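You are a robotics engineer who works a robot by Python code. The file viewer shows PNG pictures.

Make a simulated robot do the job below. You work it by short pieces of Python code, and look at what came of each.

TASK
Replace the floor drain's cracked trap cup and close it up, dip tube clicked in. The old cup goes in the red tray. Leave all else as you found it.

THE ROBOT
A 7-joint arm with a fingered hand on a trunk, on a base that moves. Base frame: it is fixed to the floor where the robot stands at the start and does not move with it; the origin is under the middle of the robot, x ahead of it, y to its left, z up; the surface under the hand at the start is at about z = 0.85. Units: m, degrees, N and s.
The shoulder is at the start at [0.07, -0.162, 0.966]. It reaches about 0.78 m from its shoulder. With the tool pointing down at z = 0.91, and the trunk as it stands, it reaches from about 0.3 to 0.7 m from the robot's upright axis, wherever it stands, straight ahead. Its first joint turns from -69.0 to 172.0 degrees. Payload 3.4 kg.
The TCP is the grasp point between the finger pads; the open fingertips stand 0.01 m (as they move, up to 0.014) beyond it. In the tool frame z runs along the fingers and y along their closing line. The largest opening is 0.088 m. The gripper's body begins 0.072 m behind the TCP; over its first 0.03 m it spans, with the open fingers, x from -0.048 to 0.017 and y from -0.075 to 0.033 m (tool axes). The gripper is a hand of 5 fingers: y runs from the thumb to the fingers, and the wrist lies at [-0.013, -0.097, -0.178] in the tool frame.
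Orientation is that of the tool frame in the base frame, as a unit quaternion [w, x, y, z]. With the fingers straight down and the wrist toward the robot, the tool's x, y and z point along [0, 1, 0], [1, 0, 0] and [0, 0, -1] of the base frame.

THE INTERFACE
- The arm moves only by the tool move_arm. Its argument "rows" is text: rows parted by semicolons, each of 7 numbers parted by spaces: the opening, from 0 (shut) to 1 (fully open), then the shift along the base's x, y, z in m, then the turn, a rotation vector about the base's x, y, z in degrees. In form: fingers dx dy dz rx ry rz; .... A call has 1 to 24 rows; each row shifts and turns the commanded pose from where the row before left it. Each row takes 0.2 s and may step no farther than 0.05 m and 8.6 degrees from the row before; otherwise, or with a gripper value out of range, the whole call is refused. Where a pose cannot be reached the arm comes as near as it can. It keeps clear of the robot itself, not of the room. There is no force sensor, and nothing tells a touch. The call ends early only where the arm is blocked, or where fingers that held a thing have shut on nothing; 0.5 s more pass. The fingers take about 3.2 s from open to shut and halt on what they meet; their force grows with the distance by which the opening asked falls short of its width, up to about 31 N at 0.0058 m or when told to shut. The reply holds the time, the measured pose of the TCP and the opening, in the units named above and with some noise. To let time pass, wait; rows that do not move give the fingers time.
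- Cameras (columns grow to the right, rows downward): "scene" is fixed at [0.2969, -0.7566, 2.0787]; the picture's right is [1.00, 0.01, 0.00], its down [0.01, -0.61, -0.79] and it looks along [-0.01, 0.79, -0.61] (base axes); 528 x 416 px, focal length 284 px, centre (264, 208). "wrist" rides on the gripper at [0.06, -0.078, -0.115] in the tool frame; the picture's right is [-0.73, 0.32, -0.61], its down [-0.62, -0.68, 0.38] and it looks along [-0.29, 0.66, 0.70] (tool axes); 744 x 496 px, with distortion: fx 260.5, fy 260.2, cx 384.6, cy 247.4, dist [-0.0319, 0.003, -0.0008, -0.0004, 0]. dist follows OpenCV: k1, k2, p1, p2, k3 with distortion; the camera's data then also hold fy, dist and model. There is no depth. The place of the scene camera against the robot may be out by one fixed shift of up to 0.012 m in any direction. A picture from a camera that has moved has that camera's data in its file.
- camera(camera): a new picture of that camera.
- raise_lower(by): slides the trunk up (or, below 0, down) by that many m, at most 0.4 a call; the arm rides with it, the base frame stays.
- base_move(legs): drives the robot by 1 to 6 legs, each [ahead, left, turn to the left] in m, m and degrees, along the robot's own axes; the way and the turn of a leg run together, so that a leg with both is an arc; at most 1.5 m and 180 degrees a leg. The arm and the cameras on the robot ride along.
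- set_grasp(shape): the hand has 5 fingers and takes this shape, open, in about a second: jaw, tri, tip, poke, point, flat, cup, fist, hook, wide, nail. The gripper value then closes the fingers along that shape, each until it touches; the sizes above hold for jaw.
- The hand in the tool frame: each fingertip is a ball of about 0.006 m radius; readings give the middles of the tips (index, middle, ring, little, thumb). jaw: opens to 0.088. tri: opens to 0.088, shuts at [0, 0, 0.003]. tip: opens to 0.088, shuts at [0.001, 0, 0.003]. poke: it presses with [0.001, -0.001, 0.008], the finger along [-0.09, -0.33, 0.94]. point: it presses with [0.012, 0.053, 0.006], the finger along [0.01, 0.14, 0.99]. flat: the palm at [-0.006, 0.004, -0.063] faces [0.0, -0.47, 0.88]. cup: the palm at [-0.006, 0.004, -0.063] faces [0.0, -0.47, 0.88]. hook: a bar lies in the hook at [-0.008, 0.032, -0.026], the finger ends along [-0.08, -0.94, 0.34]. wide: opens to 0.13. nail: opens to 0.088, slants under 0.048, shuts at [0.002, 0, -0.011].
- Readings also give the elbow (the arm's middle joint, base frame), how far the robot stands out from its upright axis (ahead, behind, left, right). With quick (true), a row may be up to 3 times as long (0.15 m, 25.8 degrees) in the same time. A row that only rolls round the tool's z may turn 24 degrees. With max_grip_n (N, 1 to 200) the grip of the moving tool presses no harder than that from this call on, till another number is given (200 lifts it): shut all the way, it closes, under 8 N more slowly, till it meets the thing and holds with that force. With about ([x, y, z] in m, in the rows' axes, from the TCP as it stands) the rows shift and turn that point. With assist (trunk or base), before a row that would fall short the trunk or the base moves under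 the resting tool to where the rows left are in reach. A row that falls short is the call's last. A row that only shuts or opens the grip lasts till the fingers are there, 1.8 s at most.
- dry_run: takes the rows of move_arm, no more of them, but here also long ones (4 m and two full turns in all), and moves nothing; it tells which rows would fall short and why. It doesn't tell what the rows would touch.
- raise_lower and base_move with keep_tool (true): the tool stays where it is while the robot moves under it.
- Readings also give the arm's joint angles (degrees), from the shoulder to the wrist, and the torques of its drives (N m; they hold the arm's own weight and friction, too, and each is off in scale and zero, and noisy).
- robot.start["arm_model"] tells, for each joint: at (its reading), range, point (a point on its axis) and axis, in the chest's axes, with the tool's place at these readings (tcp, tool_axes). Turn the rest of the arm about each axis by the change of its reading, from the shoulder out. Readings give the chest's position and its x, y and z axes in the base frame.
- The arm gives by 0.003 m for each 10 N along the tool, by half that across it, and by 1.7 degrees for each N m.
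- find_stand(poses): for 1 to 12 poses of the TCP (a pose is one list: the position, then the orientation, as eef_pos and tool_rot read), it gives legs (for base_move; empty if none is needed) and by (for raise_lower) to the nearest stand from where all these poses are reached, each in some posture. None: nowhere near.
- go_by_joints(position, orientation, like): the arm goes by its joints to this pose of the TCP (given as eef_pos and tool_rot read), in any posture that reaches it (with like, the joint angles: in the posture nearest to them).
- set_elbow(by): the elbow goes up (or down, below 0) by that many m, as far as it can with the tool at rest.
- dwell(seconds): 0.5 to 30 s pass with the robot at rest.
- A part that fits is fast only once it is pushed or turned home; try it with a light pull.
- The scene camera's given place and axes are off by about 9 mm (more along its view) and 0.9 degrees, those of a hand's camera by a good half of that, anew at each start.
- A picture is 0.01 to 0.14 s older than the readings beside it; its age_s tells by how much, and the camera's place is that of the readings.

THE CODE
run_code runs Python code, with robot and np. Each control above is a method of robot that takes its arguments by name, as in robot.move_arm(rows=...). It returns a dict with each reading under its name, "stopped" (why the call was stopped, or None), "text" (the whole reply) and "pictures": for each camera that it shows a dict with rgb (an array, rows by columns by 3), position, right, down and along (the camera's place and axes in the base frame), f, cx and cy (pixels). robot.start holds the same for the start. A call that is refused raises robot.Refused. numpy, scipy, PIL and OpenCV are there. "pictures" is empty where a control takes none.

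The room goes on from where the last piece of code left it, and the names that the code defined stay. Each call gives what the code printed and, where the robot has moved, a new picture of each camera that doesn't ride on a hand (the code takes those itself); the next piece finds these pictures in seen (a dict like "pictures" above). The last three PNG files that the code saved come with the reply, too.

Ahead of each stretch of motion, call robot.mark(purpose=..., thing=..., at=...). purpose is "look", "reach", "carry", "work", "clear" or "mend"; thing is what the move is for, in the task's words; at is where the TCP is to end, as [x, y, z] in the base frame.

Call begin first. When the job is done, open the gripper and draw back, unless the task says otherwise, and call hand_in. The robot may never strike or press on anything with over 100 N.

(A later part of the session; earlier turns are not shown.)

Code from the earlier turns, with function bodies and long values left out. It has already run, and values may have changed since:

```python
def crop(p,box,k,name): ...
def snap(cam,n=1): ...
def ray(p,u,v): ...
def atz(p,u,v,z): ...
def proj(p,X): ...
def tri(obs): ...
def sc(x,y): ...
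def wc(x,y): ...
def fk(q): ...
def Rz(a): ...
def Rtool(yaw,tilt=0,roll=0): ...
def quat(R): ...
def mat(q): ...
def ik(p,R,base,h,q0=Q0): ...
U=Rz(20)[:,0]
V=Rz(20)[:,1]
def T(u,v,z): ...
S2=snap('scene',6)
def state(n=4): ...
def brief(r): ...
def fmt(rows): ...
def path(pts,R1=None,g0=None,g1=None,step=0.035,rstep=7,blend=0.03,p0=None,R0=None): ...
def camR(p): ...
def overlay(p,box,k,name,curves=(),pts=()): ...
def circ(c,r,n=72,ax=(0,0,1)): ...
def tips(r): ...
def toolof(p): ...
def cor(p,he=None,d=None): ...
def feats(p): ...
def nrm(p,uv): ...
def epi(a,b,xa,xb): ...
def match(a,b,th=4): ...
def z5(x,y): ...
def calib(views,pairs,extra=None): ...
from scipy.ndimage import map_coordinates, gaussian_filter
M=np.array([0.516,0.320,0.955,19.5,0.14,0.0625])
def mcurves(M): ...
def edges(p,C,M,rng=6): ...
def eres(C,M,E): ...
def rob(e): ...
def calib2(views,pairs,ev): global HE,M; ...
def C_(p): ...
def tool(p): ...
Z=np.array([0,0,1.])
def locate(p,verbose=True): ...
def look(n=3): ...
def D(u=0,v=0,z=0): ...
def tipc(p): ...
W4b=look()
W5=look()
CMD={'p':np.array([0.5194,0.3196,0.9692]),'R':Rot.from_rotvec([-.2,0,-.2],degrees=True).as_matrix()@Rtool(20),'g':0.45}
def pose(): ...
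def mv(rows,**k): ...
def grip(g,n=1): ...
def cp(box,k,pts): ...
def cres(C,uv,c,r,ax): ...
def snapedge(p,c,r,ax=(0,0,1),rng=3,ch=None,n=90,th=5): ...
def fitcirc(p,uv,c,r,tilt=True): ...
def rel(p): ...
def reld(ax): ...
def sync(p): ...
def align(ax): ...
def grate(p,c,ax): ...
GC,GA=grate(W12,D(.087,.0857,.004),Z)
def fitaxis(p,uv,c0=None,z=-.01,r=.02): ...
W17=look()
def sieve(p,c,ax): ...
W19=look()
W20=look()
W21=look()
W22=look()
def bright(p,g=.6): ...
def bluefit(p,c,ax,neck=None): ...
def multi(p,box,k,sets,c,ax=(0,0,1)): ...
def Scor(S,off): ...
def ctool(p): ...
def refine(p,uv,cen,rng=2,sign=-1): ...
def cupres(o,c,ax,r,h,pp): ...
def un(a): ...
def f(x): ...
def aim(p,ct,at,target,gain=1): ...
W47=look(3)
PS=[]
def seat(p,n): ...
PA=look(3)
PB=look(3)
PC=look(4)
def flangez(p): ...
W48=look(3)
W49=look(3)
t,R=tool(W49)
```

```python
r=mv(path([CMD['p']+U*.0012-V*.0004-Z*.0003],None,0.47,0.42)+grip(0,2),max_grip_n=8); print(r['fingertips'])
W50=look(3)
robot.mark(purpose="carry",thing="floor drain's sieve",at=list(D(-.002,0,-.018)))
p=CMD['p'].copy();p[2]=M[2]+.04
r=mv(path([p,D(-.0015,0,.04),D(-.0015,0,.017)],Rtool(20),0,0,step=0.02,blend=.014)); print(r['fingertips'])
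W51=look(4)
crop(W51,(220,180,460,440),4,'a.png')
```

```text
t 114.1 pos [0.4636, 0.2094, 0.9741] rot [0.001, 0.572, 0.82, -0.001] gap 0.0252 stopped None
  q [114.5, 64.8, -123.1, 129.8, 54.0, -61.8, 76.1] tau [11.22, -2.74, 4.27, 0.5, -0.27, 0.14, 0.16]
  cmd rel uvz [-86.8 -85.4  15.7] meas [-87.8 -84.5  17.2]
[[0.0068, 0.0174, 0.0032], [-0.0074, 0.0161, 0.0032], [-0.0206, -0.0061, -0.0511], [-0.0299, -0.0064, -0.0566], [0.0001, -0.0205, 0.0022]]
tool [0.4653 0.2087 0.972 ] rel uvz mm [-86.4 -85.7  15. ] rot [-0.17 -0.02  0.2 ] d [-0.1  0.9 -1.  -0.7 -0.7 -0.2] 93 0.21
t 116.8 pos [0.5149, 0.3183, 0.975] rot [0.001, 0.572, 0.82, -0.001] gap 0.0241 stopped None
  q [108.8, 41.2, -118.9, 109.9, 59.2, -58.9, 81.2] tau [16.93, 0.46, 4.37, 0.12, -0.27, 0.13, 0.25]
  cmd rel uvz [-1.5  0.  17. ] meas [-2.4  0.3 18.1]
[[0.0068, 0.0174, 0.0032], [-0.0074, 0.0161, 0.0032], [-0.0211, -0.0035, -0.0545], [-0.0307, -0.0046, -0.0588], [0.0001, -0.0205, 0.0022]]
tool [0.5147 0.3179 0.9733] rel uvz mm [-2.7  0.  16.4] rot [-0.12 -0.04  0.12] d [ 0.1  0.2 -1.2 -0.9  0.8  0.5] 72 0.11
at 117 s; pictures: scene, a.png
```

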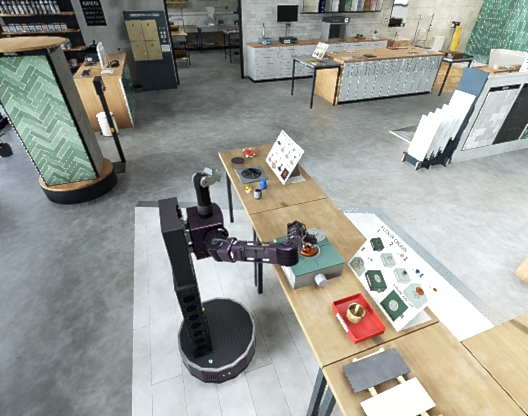

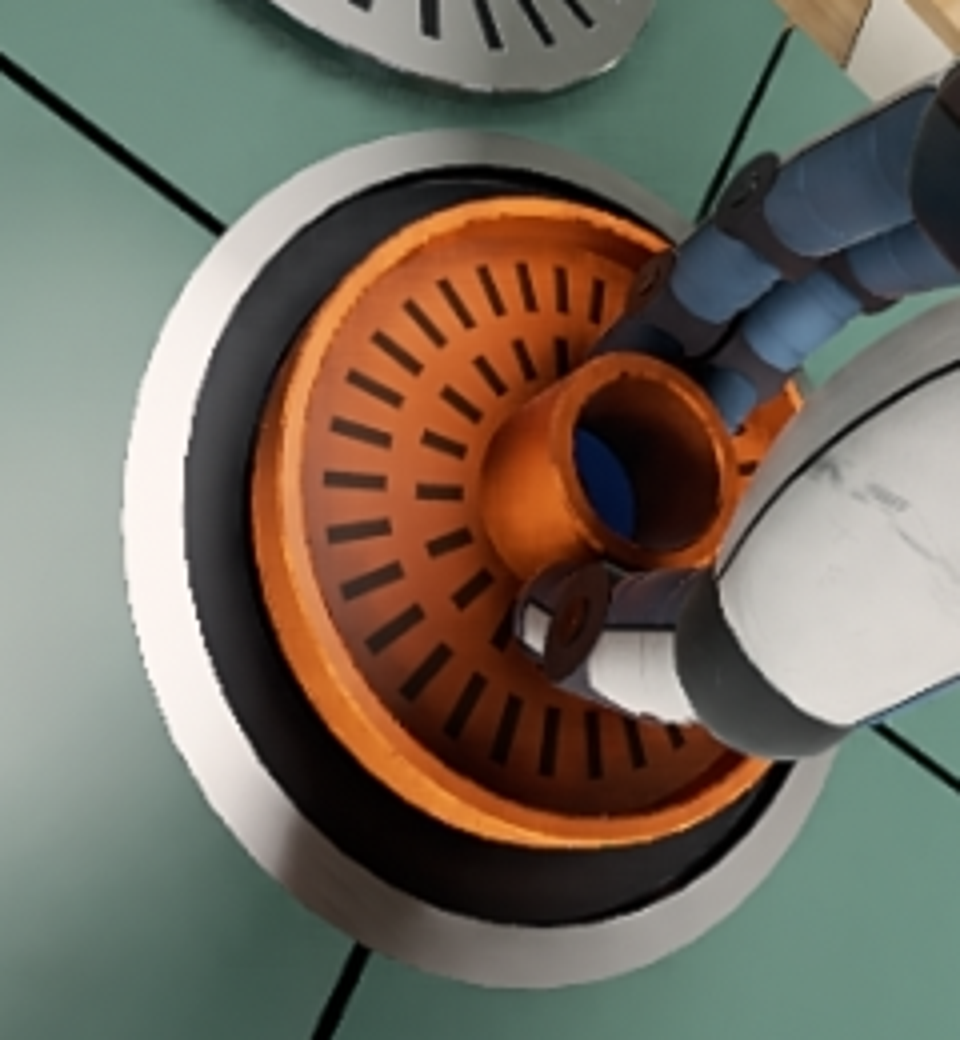

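```python
B=(220,180,460,440)
t,R=tool(W51)
c,ax=multi(W51,B,4,[(0,.0459,[(520,195),(440,207),(380,245),(600,208),(660,240),(660,838),(720,806),(765,768)]),
   (-.012,.0459,[(262,400),(251,480),(265,590),(310,700),(380,780),(460,828)]),
   (.012,.012,[(572,445),(590,392),(635,373),(695,405),(722,485),(700,538),(665,551),(605,518)]),
   (-.0095,.015,[(481,495),(495,430),(495,550)])],t+R@[0,0,.004])
for p in (W50,W51,W17): 
    t,R=tool(p);sieve(p,t+R@[.0015,.0003,.0045],Z)
```

```text
fit [-1.8  1.8 11.6] [-0.   2.1] in tool [1.7 0.9 4.8] [ 1.9 -0. ] rms 0.32
sieve [-86.5 -83.4  10.8] [-0.6  0.1] 46 in tool [ 2.3 -0.1  4.2] [-0.  -0.6]
sieve [-2.9  2.1 12.2] [-1.   2.7] 45 in tool [ 2.1 -0.2  4.1] [ 2.5 -1. ]
sieve [-86.3 -84.1  11.4] [-0.2  1. ] 45 in tool [ 1.2 -0.1  4. ] [ 1.1 -0. ]
at 117 s; pictures: none, as the robot has not moved
```

```python
sb=np.array([.0012,.0007,.0165]);sa=un([np.radians(1.9),np.radians(-.3),-1])
pp,RR=aim(W51,sb,sa,D(-.0004,0,-.0025))
r=mv(path([pp],RR,0,0)+[np.r_[0,0,0,-.0025,0,0,0]]*5)
W52=look(3);t,R=tool(W52);print('bottom',rel(t+R@sb))
crop(W52,B,4,'a.png')
```

```text
t 118.9 pos [0.5172, 0.3166, 0.9601] rot [-0.016, 0.572, 0.82, 0.008] gap 0.0246 stopped None
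  q [106.2, 42.4, -118.6, 109.0, 57.4, -56.1, 81.6] tau [16.26, 0.41, 4.11, 0.1, -0.31, 0.2, 0.14]
  cmd rel uvz [ 0.2 -1.8  2.1] meas [-0.8 -2.1  3.2]
tool [0.5175 0.3164 0.9583] rel uvz mm [-0.5 -2.4  1.4] rot [1.79 0.93 0.15] d [ 0.4  0.6 -0.7 -0.1  0.2 -0.3] 67 0.1
bottom [  0.1  -0.6 -15.1]
at 119 s; pictures: scene, a.png
```

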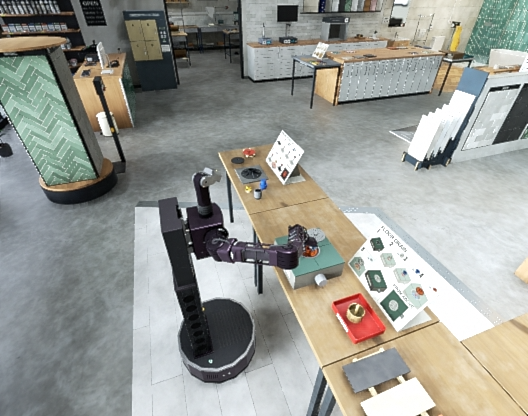

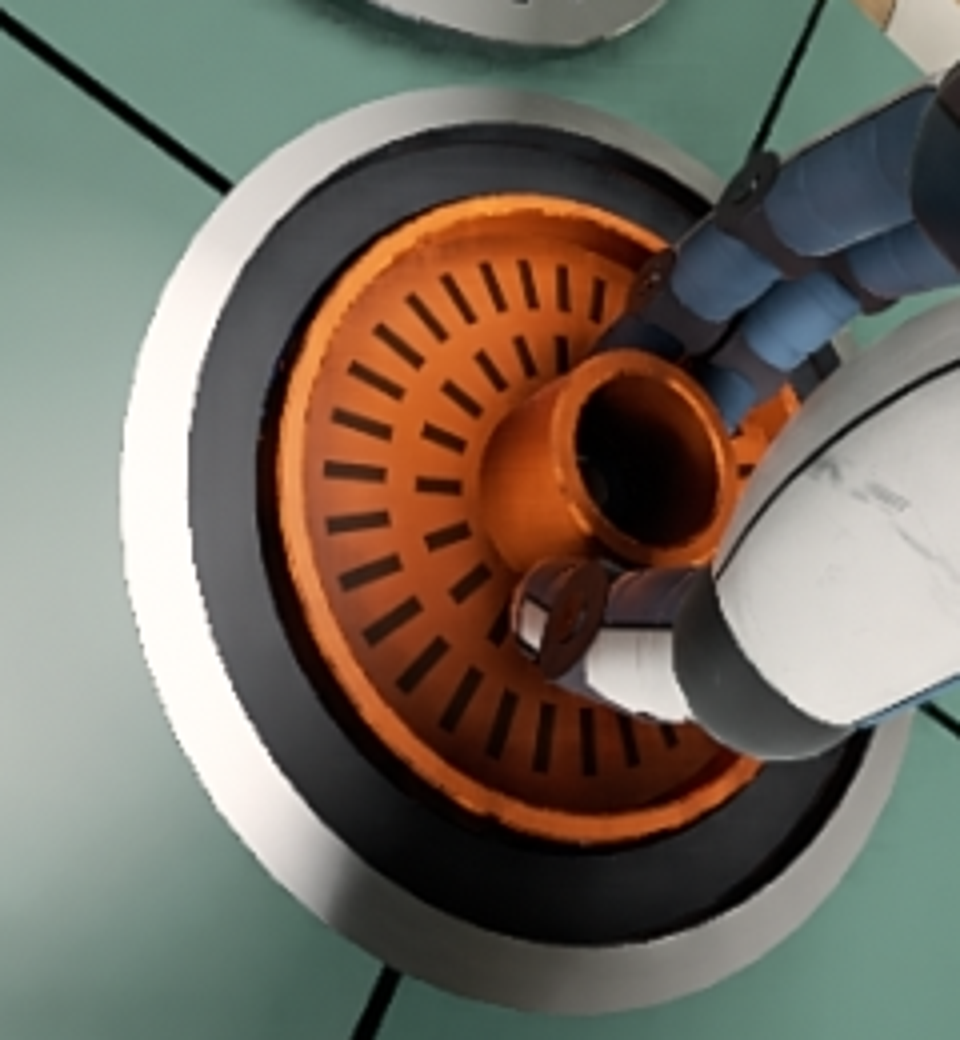

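```python
r=mv([np.r_[0,V*.0004-Z*.003,0,0,0]]+[np.r_[0,0,0,-.0035,0,0,0]]*4+[np.r_[0,0,0,-.0018,0,0,0]]*2)
W53=look(3);t,R=tool(W53);print('bottom',rel(t+R@sb))
overlay(C_(W53),B,4,'a.png',[circ(D(z=-.0102),.0154,40),circ(D(z=-.0219),.0459)])
```

```text
t 120.5 pos [0.5171, 0.3163, 0.9407] rot [-0.016, 0.572, 0.82, 0.009] gap 0.0247 stopped None
  q [103.4, 41.9, -118.7, 108.3, 54.2, -55.4, 83.4] tau [15.09, -0.43, 4.0, -0.09, -0.2, 0.19, 0.13]
  cmd rel uvz [  0.2  -1.4 -18.5] meas [ -1.   -2.3 -16.2]
tool [0.5173 0.3178 0.9394] rel uvz mm [ -0.2  -1.  -17.6] rot [1.82 0.83 0.1 ] d [ 0.1  0.  -1.4  0.5  0.7 -1. ] 64 0.1
bottom [  0.4   0.8 -34. ]
at 120 s; pictures: scene, a.png
```

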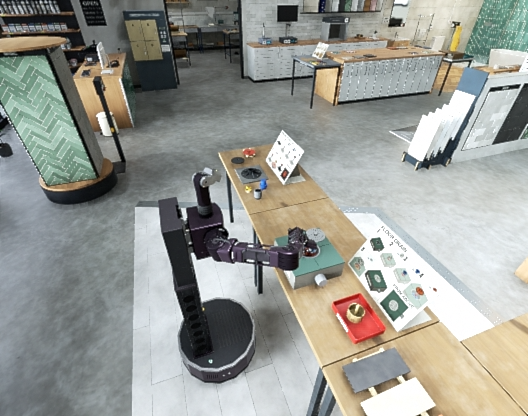

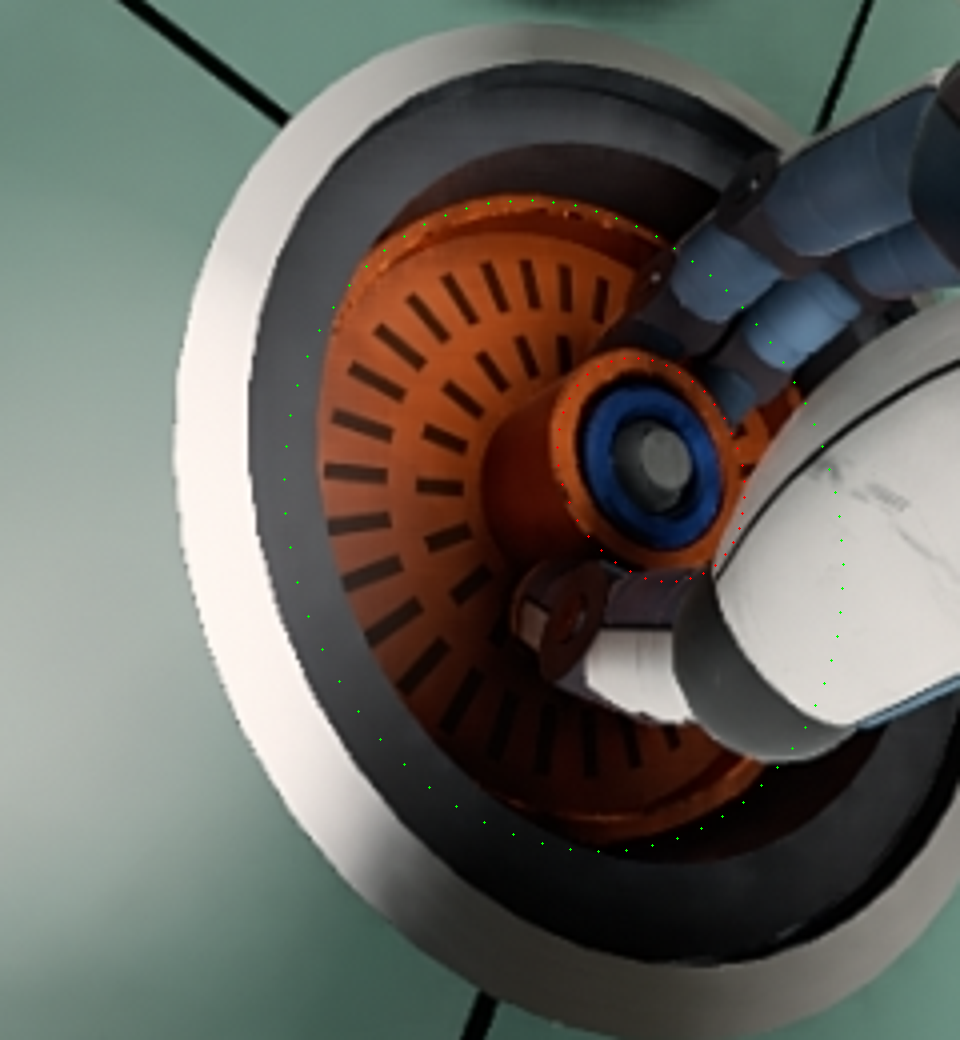

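```python
robot.mark(purpose="clear",thing="floor drain's sieve",at=list(D(0,-.001,.028)))
r=mv(grip(0.5))
r=mv(path([D(-.001,-.001,.028)],Rtool(20),0.5,0.5,step=0.02))
W54=look(3)
overlay(C_(W54),B,4,'a.png',[circ(D(z=-.0102),.0154,40),circ(D(z=-.0219),.0459)])
robot.mark(purpose="reach",thing="floor drain's grate",at=list(D(.084,.0853,.018)))
r=mv(path([D(.02,.02,.056),D(.084,.0853,.056),D(.084,.0853,.0185)],Rtool(20),0.5,0.45,step=0.024,blend=.02))
W55=look(3);c,ax=grate(W55,GC,Z)
overlay(C_(W55),B,4,'b.png',tipc(W55)+[circ(c,.055,72,ax)])
```

```text
t 122.0 pos [0.5146, 0.3166, 0.9394] rot [-0.016, 0.572, 0.82, 0.009] gap 0.0442 stopped None
  q [103.3, 41.9, -118.8, 108.7, 53.9, -55.5, 83.7] tau [17.39, 0.74, 4.38, -2.62, -0.76, 0.07, 0.17]
  cmd rel uvz [  0.2  -1.4 -18.5] meas [ -3.2  -1.2 -17.5]
t 123.3 pos [0.5161, 0.3178, 0.9866] rot [-0.003, 0.572, 0.82, 0.0] gap 0.0448 stopped None
  q [110.6, 41.3, -118.6, 109.5, 61.7, -58.9, 79.6] tau [17.02, -0.43, 4.17, 0.0, -0.23, 0.04, 0.15]
  cmd rel uvz [-1. -1. 28.] meas [-1.4 -0.6 29.7]
tool [0.5166 0.3184 0.9855] rel uvz mm [-0.8 -0.2 28.6] rot [0.24 0.19 0.16] d [ 0.   1.2 -1.9 -0.3  0.   0.3] 68 0.11
t 125.5 pos [0.5665, 0.4295, 0.976] rot [0.0, 0.573, 0.819, 0.001] gap 0.0397 stopped None
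  q [102.8, 19.7, -114.7, 79.9, 69.1, -55.5, 72.1] tau [18.17, 0.03, 3.56, 0.1, -0.09, 0.22, 0.17]
  cmd rel uvz [84.  85.3 18.5] meas [84.2 87.2 19.1]
tool [0.5664 0.4306 0.9745] rel uvz mm [84.5 88.2 17.6] rot [ 0.17 -0.3   0.21] d [-0.4 -0.3 -1.6  0.  -0.4  1.6] 40 0.27
grate [87.2 85.8  5.5] [-0.7 -0.6] 58 in tool [-2.4  2.6 12.1] [-0.6 -0.4]
at 125 s; pictures: scene, a.png, b.png
```

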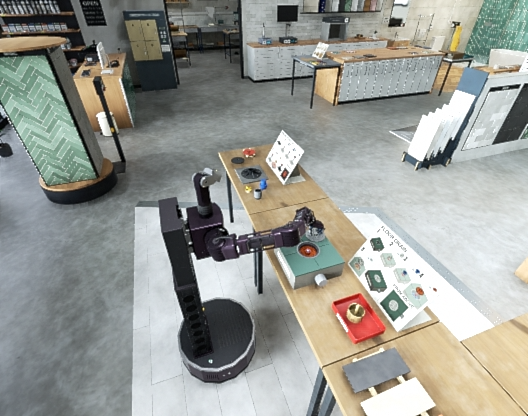

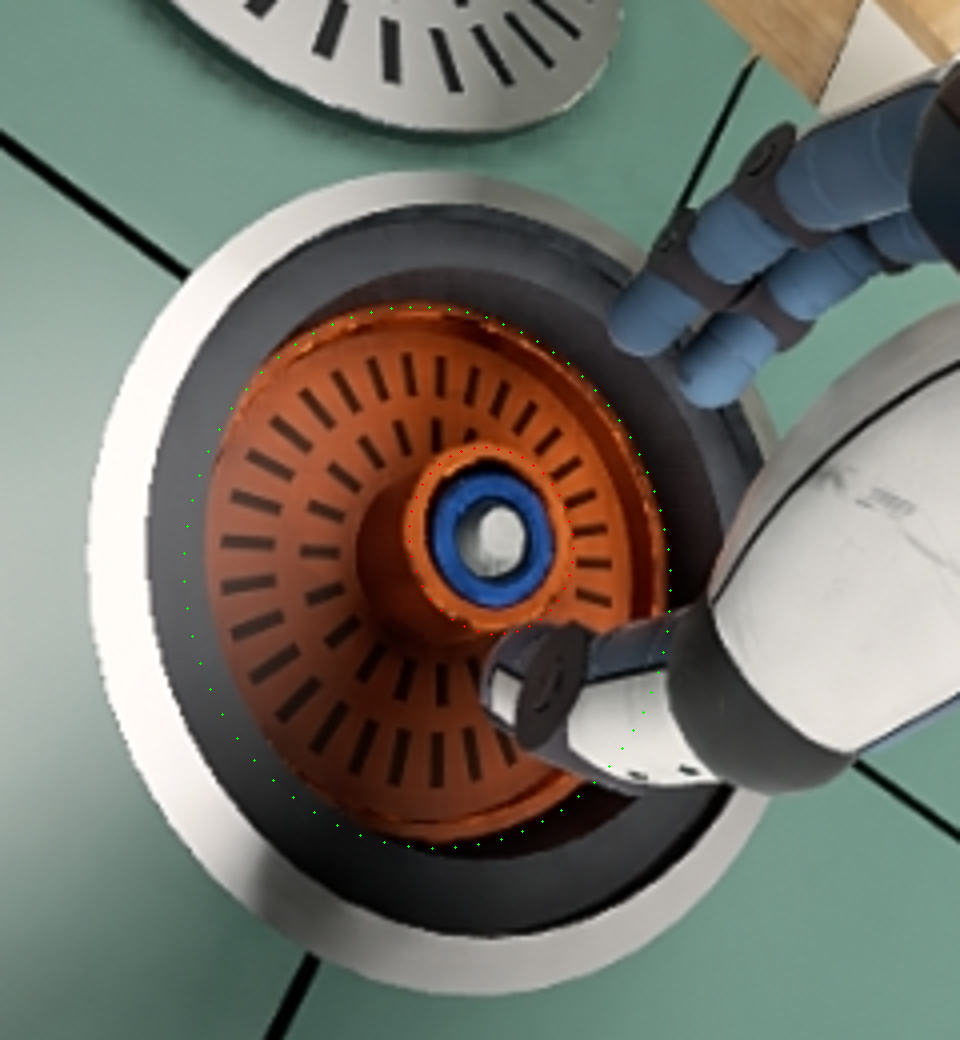

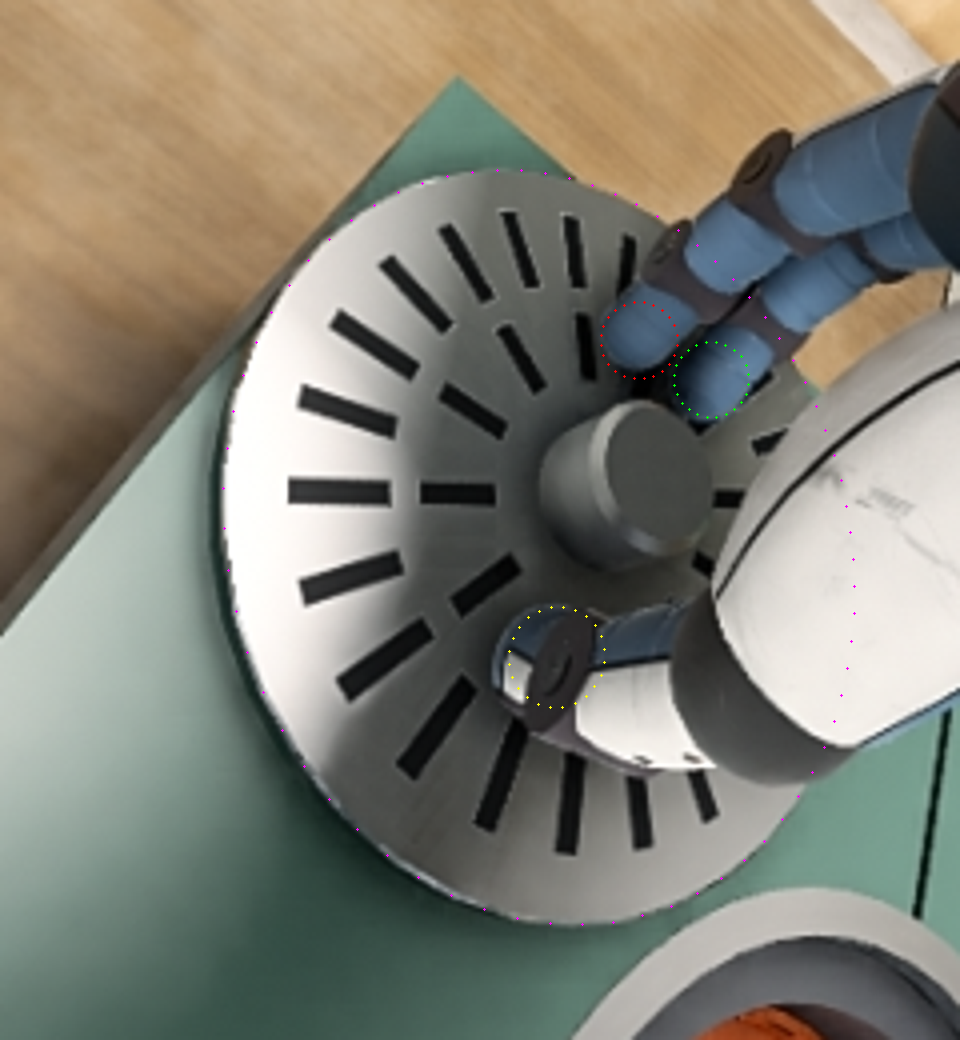

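```python
r=mv(path([CMD['p']-V*.0023],None,0.42,0.36)+grip(0.33)+grip(0,2),max_grip_n=8); print(r['fingertips'])
W56=look(3);c,ax=grate(W56,c,Z);t,R=tool(W56);gin=R.T@(c-t)
overlay(C_(W56),(290,220,430,380),6,'a.png',tipc(W56)+[circ(c+ax*.014,0.011,40,ax),circ(c,0.011,40,ax)])
```

```text
t 127.1 pos [0.5676, 0.4276, 0.9771] rot [0.0, 0.573, 0.82, 0.001] gap 0.0182 stopped None
  q [102.9, 20.2, -114.7, 80.1, 69.1, -55.4, 71.7] tau [18.75, 0.98, 3.23, -0.63, -0.11, -0.01, 0.05]
  cmd rel uvz [84.  83.  18.5] meas [84.6 85.  20.2]
[[0.0079, 0.0155, 0.0034], [-0.007, 0.0144, 0.0039], [-0.0218, -0.0054, -0.0541], [-0.0307, -0.0051, -0.0588], [0.0014, -0.013, 0.0024]]
tool [0.5678 0.4273 0.9749] rel uvz mm [84.7 84.6 17.9] rot [ 0.19 -0.22  0.23] d [-0.7  0.1 -1.6 -0.4 -0.5  0.8] 42 0.21
grate [88.2 85.6  5.5] [-0.8 -0.4] 56 in tool [ 0.9  3.5 12.5] [-0.3 -0.5]
at 127 s; pictures: scene, a.png
```

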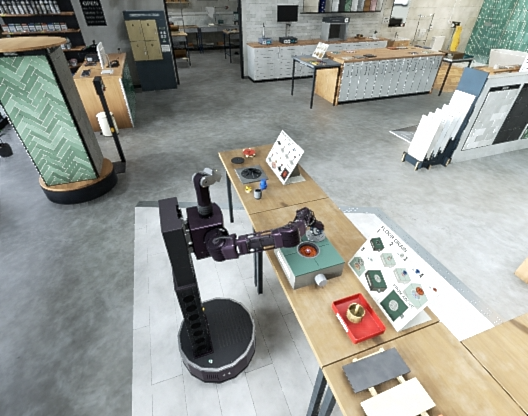

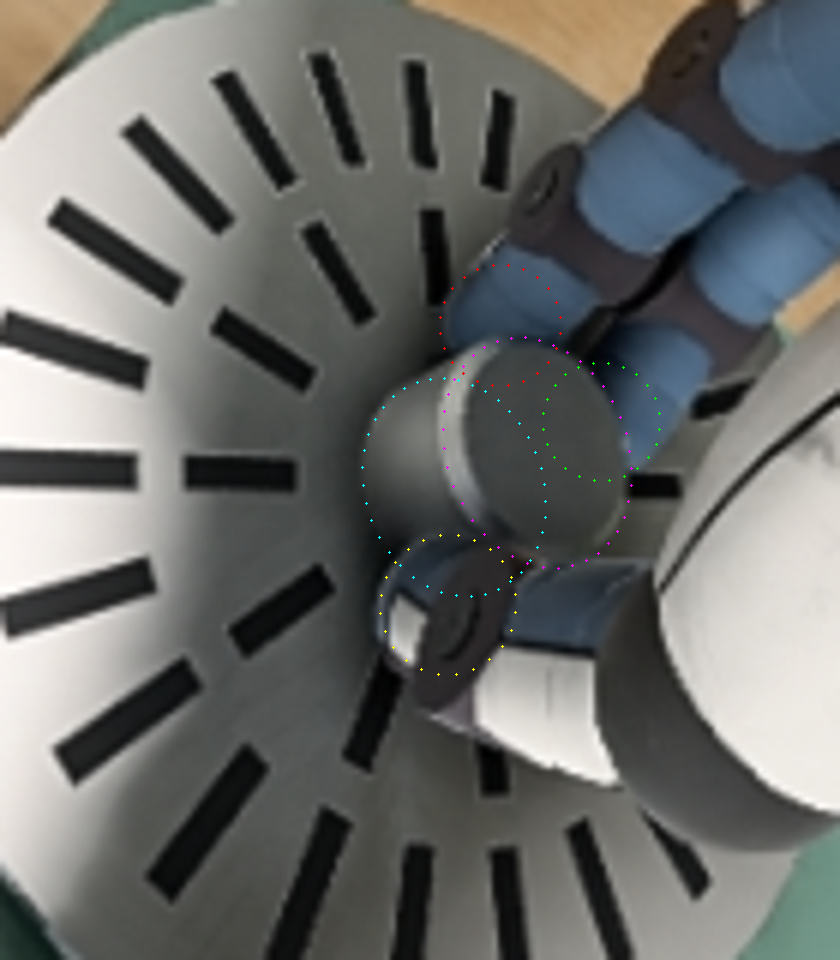

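```python
print('reference, seated:');G0=[grate(p,D(),Z) for p in (W4b,W5)]
robot.mark(purpose="carry",thing="floor drain's grate",at=list(D(-.003,-.001,.012)))
p=CMD['p'].copy();p[2]=M[2]+.033
r=mv(path([p,D(-.003,-.001,.033),D(-.003,-.001,.023)],None,0,0,step=0.016,blend=.01)); print(r['fingertips'])
W57=look(4);t,R=tool(W57);c,ax=grate(W57,t+R@gin,Z)
overlay(C_(W57),B,4,'b.png',[circ(c,.055,72,ax)])
```

```text
reference, seated:
grate [-0.  -0.1 -0.5] [ 0.2 -0.3] 76 in tool [-3.5  3.6 45.4] [-0.2 -0. ]
grate [-0.  -0.  -0.3] [ 0.1 -0.1] 70 in tool [ 0.1 -2.6 12.2] [-0.6  0.1]
t 130.0 pos [0.5144, 0.3178, 0.982] rot [-0.001, 0.573, 0.82, 0.001] gap 0.0179 stopped None
  q [109.6, 41.7, -118.1, 110.1, 60.3, -59.4, 80.2] tau [18.53, -0.31, 4.8, -0.69, -0.35, 0.2, 0.19]
  cmd rel uvz [-3. -1. 23.] meas [-3.   0.  25.1]
[[0.0061, 0.0157, 0.0041], [-0.007, 0.0144, 0.0039], [-0.0223, -0.0029, -0.0549], [-0.0307, -0.0051, -0.0588], [0.0014, -0.013, 0.0024]]
tool [0.5151 0.3171 0.9811] rel uvz mm [-2.6 -0.9 24.1] rot [ 0.05 -0.03  0.16] d [-0.2  1.8 -1.3  0.4  0.4 -0.3] 72 0.1
grate [ 0.7 -0.1 10.7] [-0.3  0.5] 63 in tool [ 0.7  3.3 13.4] [ 0.6 -0.3]
at 130 s; pictures: scene, b.png
```

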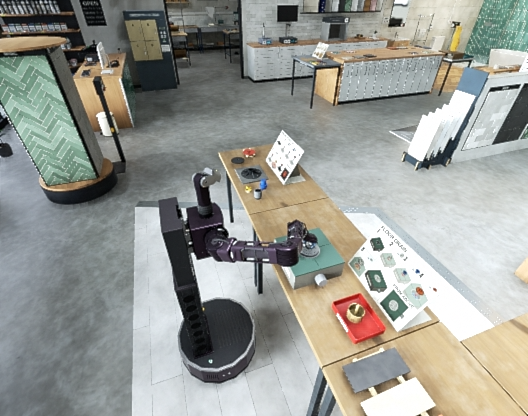

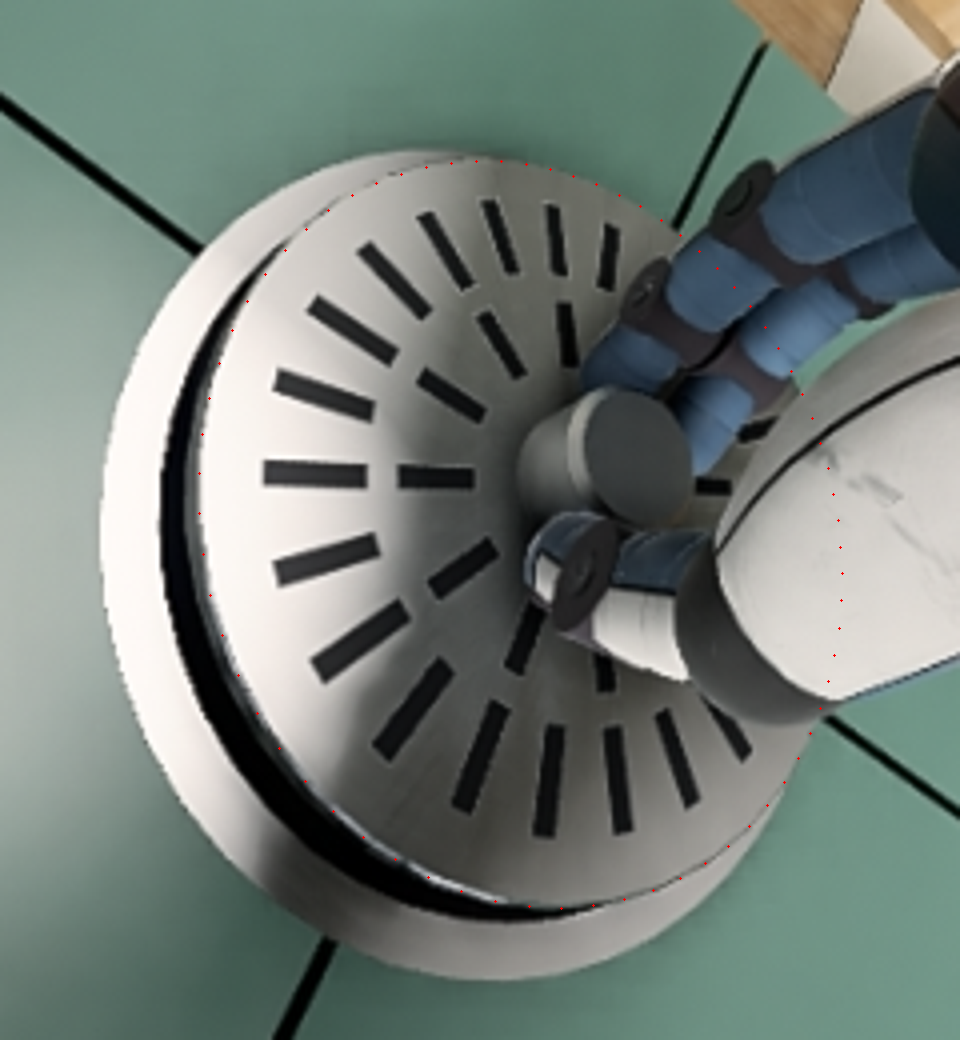

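```python
r=mv([np.r_[0,0,0,-.0025,0,0,0]]*5)
W58=look(4);t,R=tool(W58);c,ax=grate(W58,t+R@[.0007,.0033,.013],Z)
overlay(C_(W58),B,4,'b.png',[circ(c,.055,72,ax)])
```

```text
t 131.2 pos [0.5145, 0.3172, 0.9705] rot [0.0, 0.573, 0.82, 0.001] gap 0.0179 stopped None
  q [108.8, 41.2, -119.7, 109.9, 58.3, -58.0, 82.0] tau [14.34, -0.47, 3.29, 0.17, -0.09, 0.16, 0.22]
  cmd rel uvz [-3.  -1.  10.5] meas [-3.1 -0.6 13.6]
tool [0.5152 0.3171 0.9691] rel uvz mm [-2.5 -0.9 12.2] rot [ 0.1  -0.17  0.14] d [-1.   0.4 -0.7 -1.1  1.5  0.4] 73 0.1
grate [ 0.9  0.  -0.6] [0.1 0. ] 68 in tool [ 0.9  3.4 12.8] [0.1 0.3]
at 131 s; pictures: scene, b.png
```

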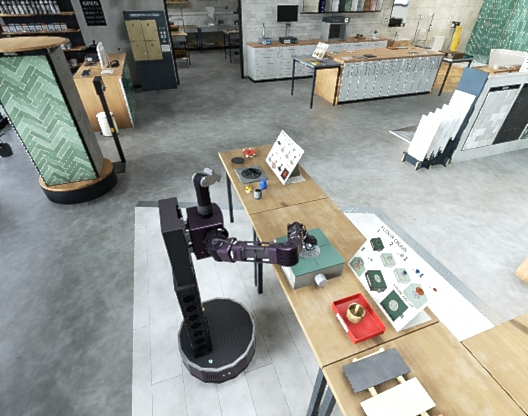

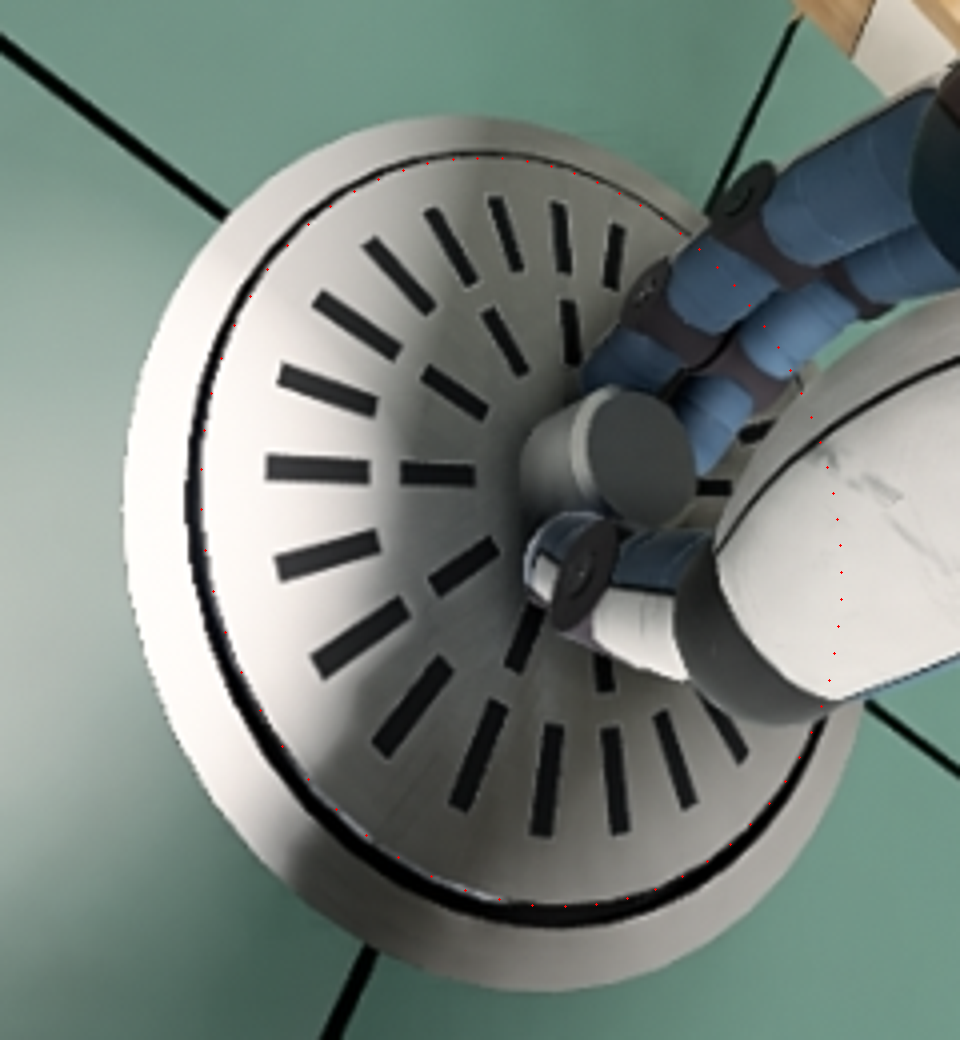

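```python
robot.mark(purpose="clear",thing="floor drain's grate",at=list(D(-.04,.01,.19)))
r=mv([np.r_[0,0,0,.002,0,0,0]]+grip(0.45))
r=mv(path([D(-.003,-.001,.08),D(-.04,.01,.19)],None,0.45,1.0,step=0.028,blend=.03))
W59=look(4);c,ax=grate(W59,D(.0009,0,-.0005),Z);S59=snap('scene',6)
crop(W59,(0,0,744,496),2,'a.png');crop(S59,(250,190,460,370),5,'b.png');crop(S2,(250,190,460,370),5,'c.png')
```

```text
t 132.9 pos [0.5147, 0.3177, 0.9702] rot [-0.001, 0.573, 0.82, 0.001] gap 0.0403 stopped None
  q [108.8, 41.1, -119.7, 109.8, 58.5, -58.0, 81.9] tau [16.8, -0.34, 4.33, -0.41, -0.25, 0.13, 0.17]
  cmd rel uvz [-3.  -1.  12.5] meas [-2.7 -0.2 13.3]
t 135.1 pos [0.4763, 0.3133, 1.1501] rot [0.0, 0.573, 0.82, 0.001] gap 0.0857 stopped None
  q [133.1, 41.5, -114.1, 110.7, 87.1, -69.7, 68.9] tau [14.2, -1.39, 4.03, -2.39, -0.26, 0.14, 0.1]
  cmd rel uvz [-40.  10. 190.] meas [-40.3   8.8 193.2]
tool [0.4764 0.3124 1.1492] rel uvz mm [-40.5   7.9 192.3] rot [ 0.09 -0.05  0.16] d [-0.7 -0.5  0.1 -0.1  0.1  0.3] 109 0.09
grate [ 1.7 -0.5 -3.3] [ 0.1 -0.1] 90 in tool [ -8.8  42.  195.7] [-0.1  0.2]
at 135 s; pictures: scene, a.png, b.png, c.png
```

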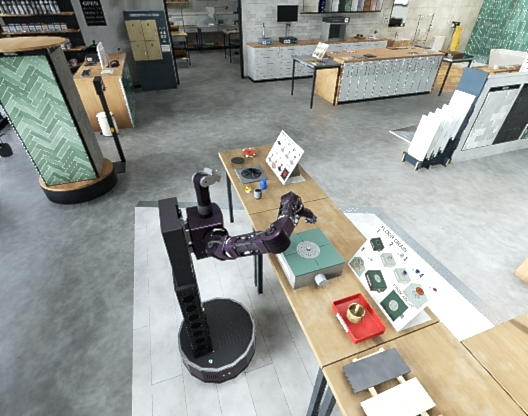

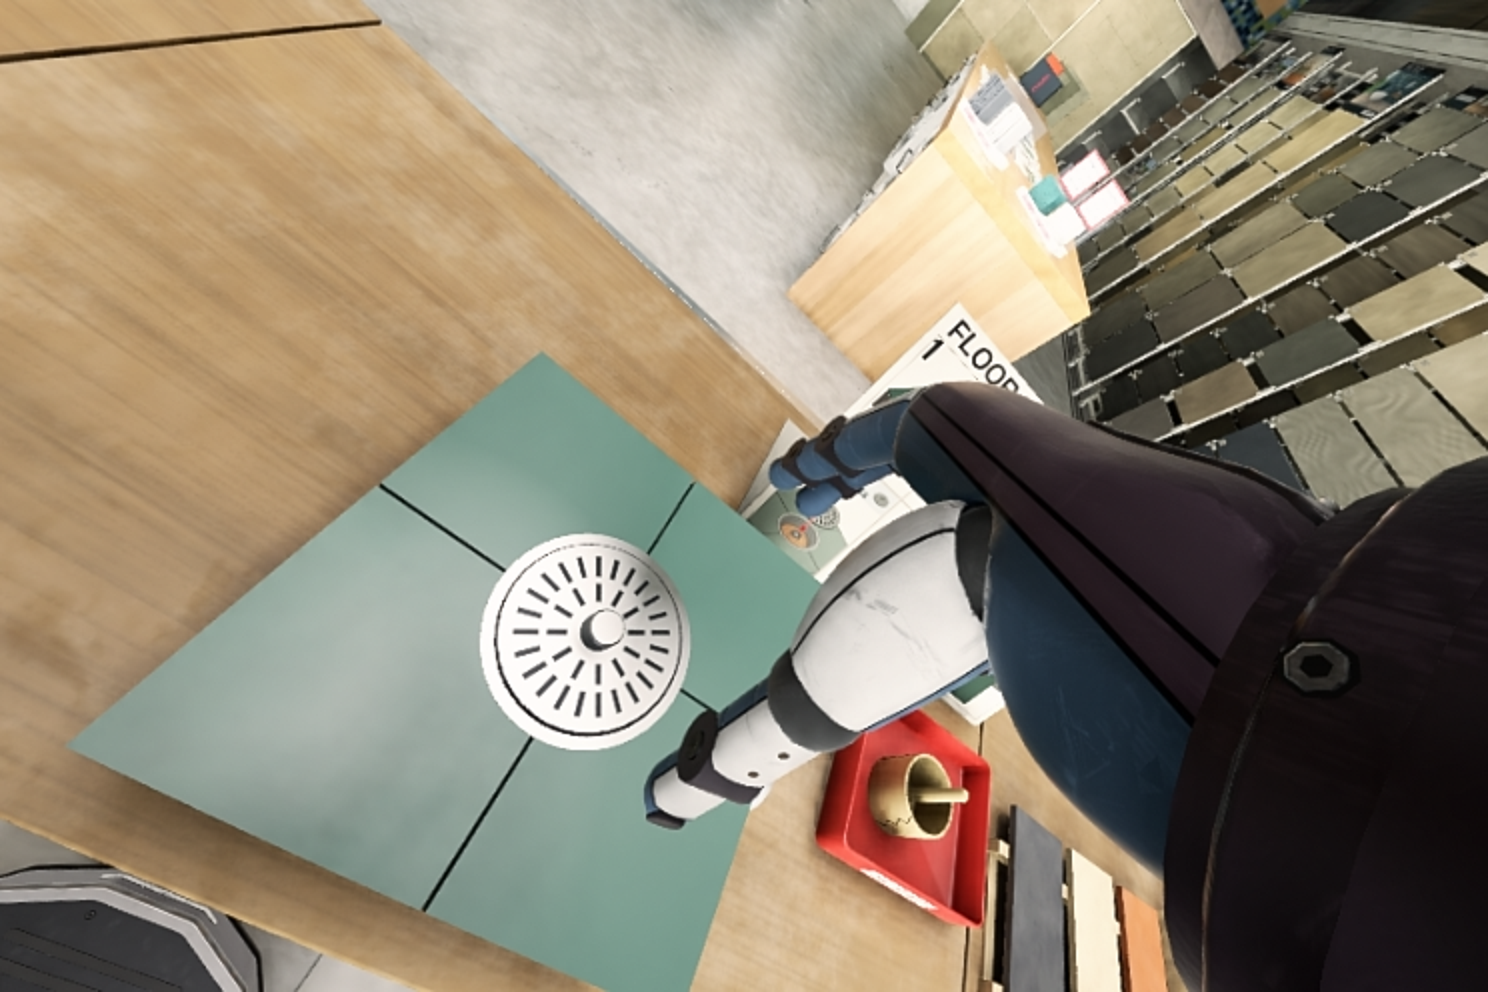

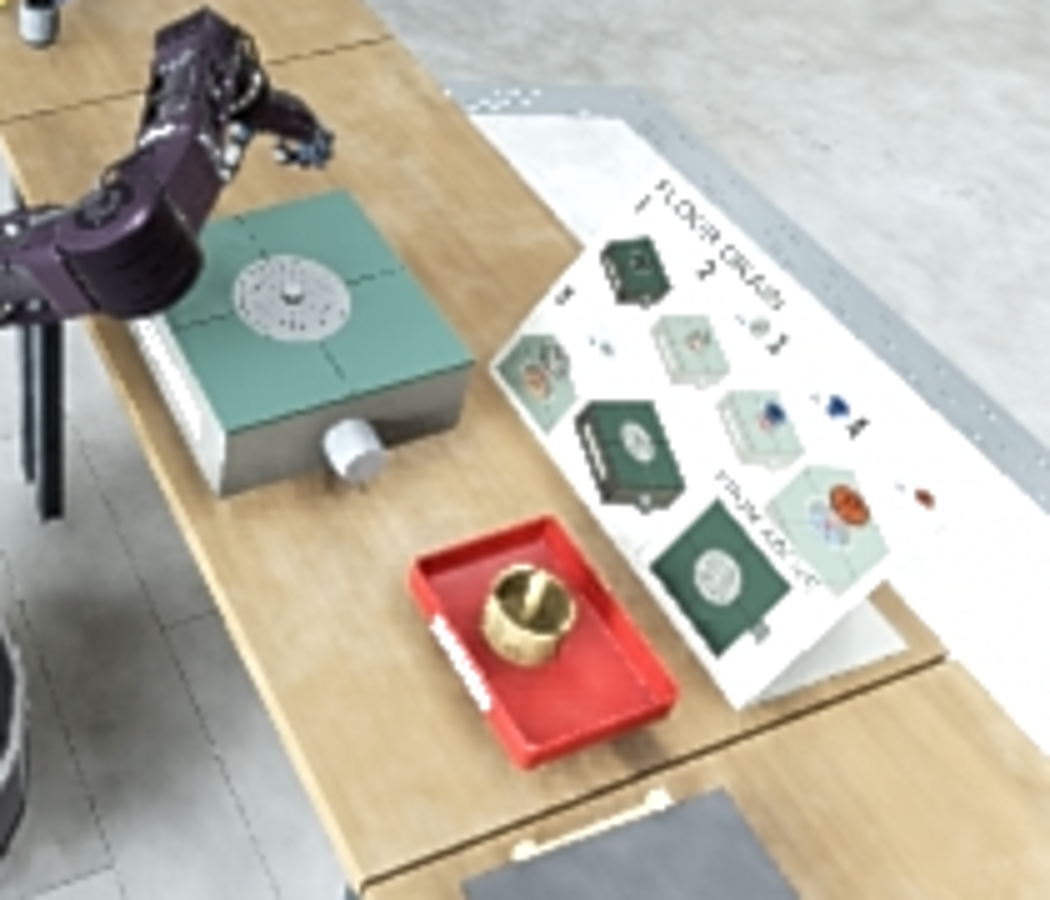

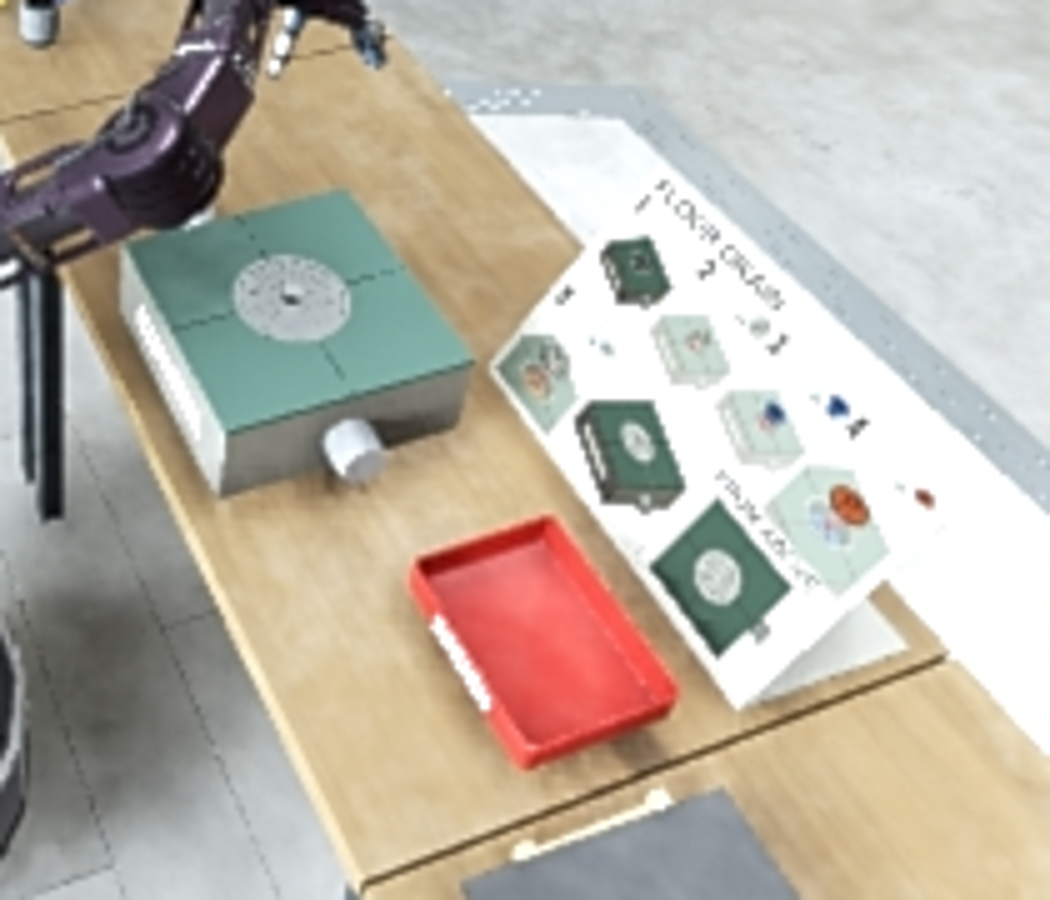

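Request:
hand_in()

```text
Handed in.
```

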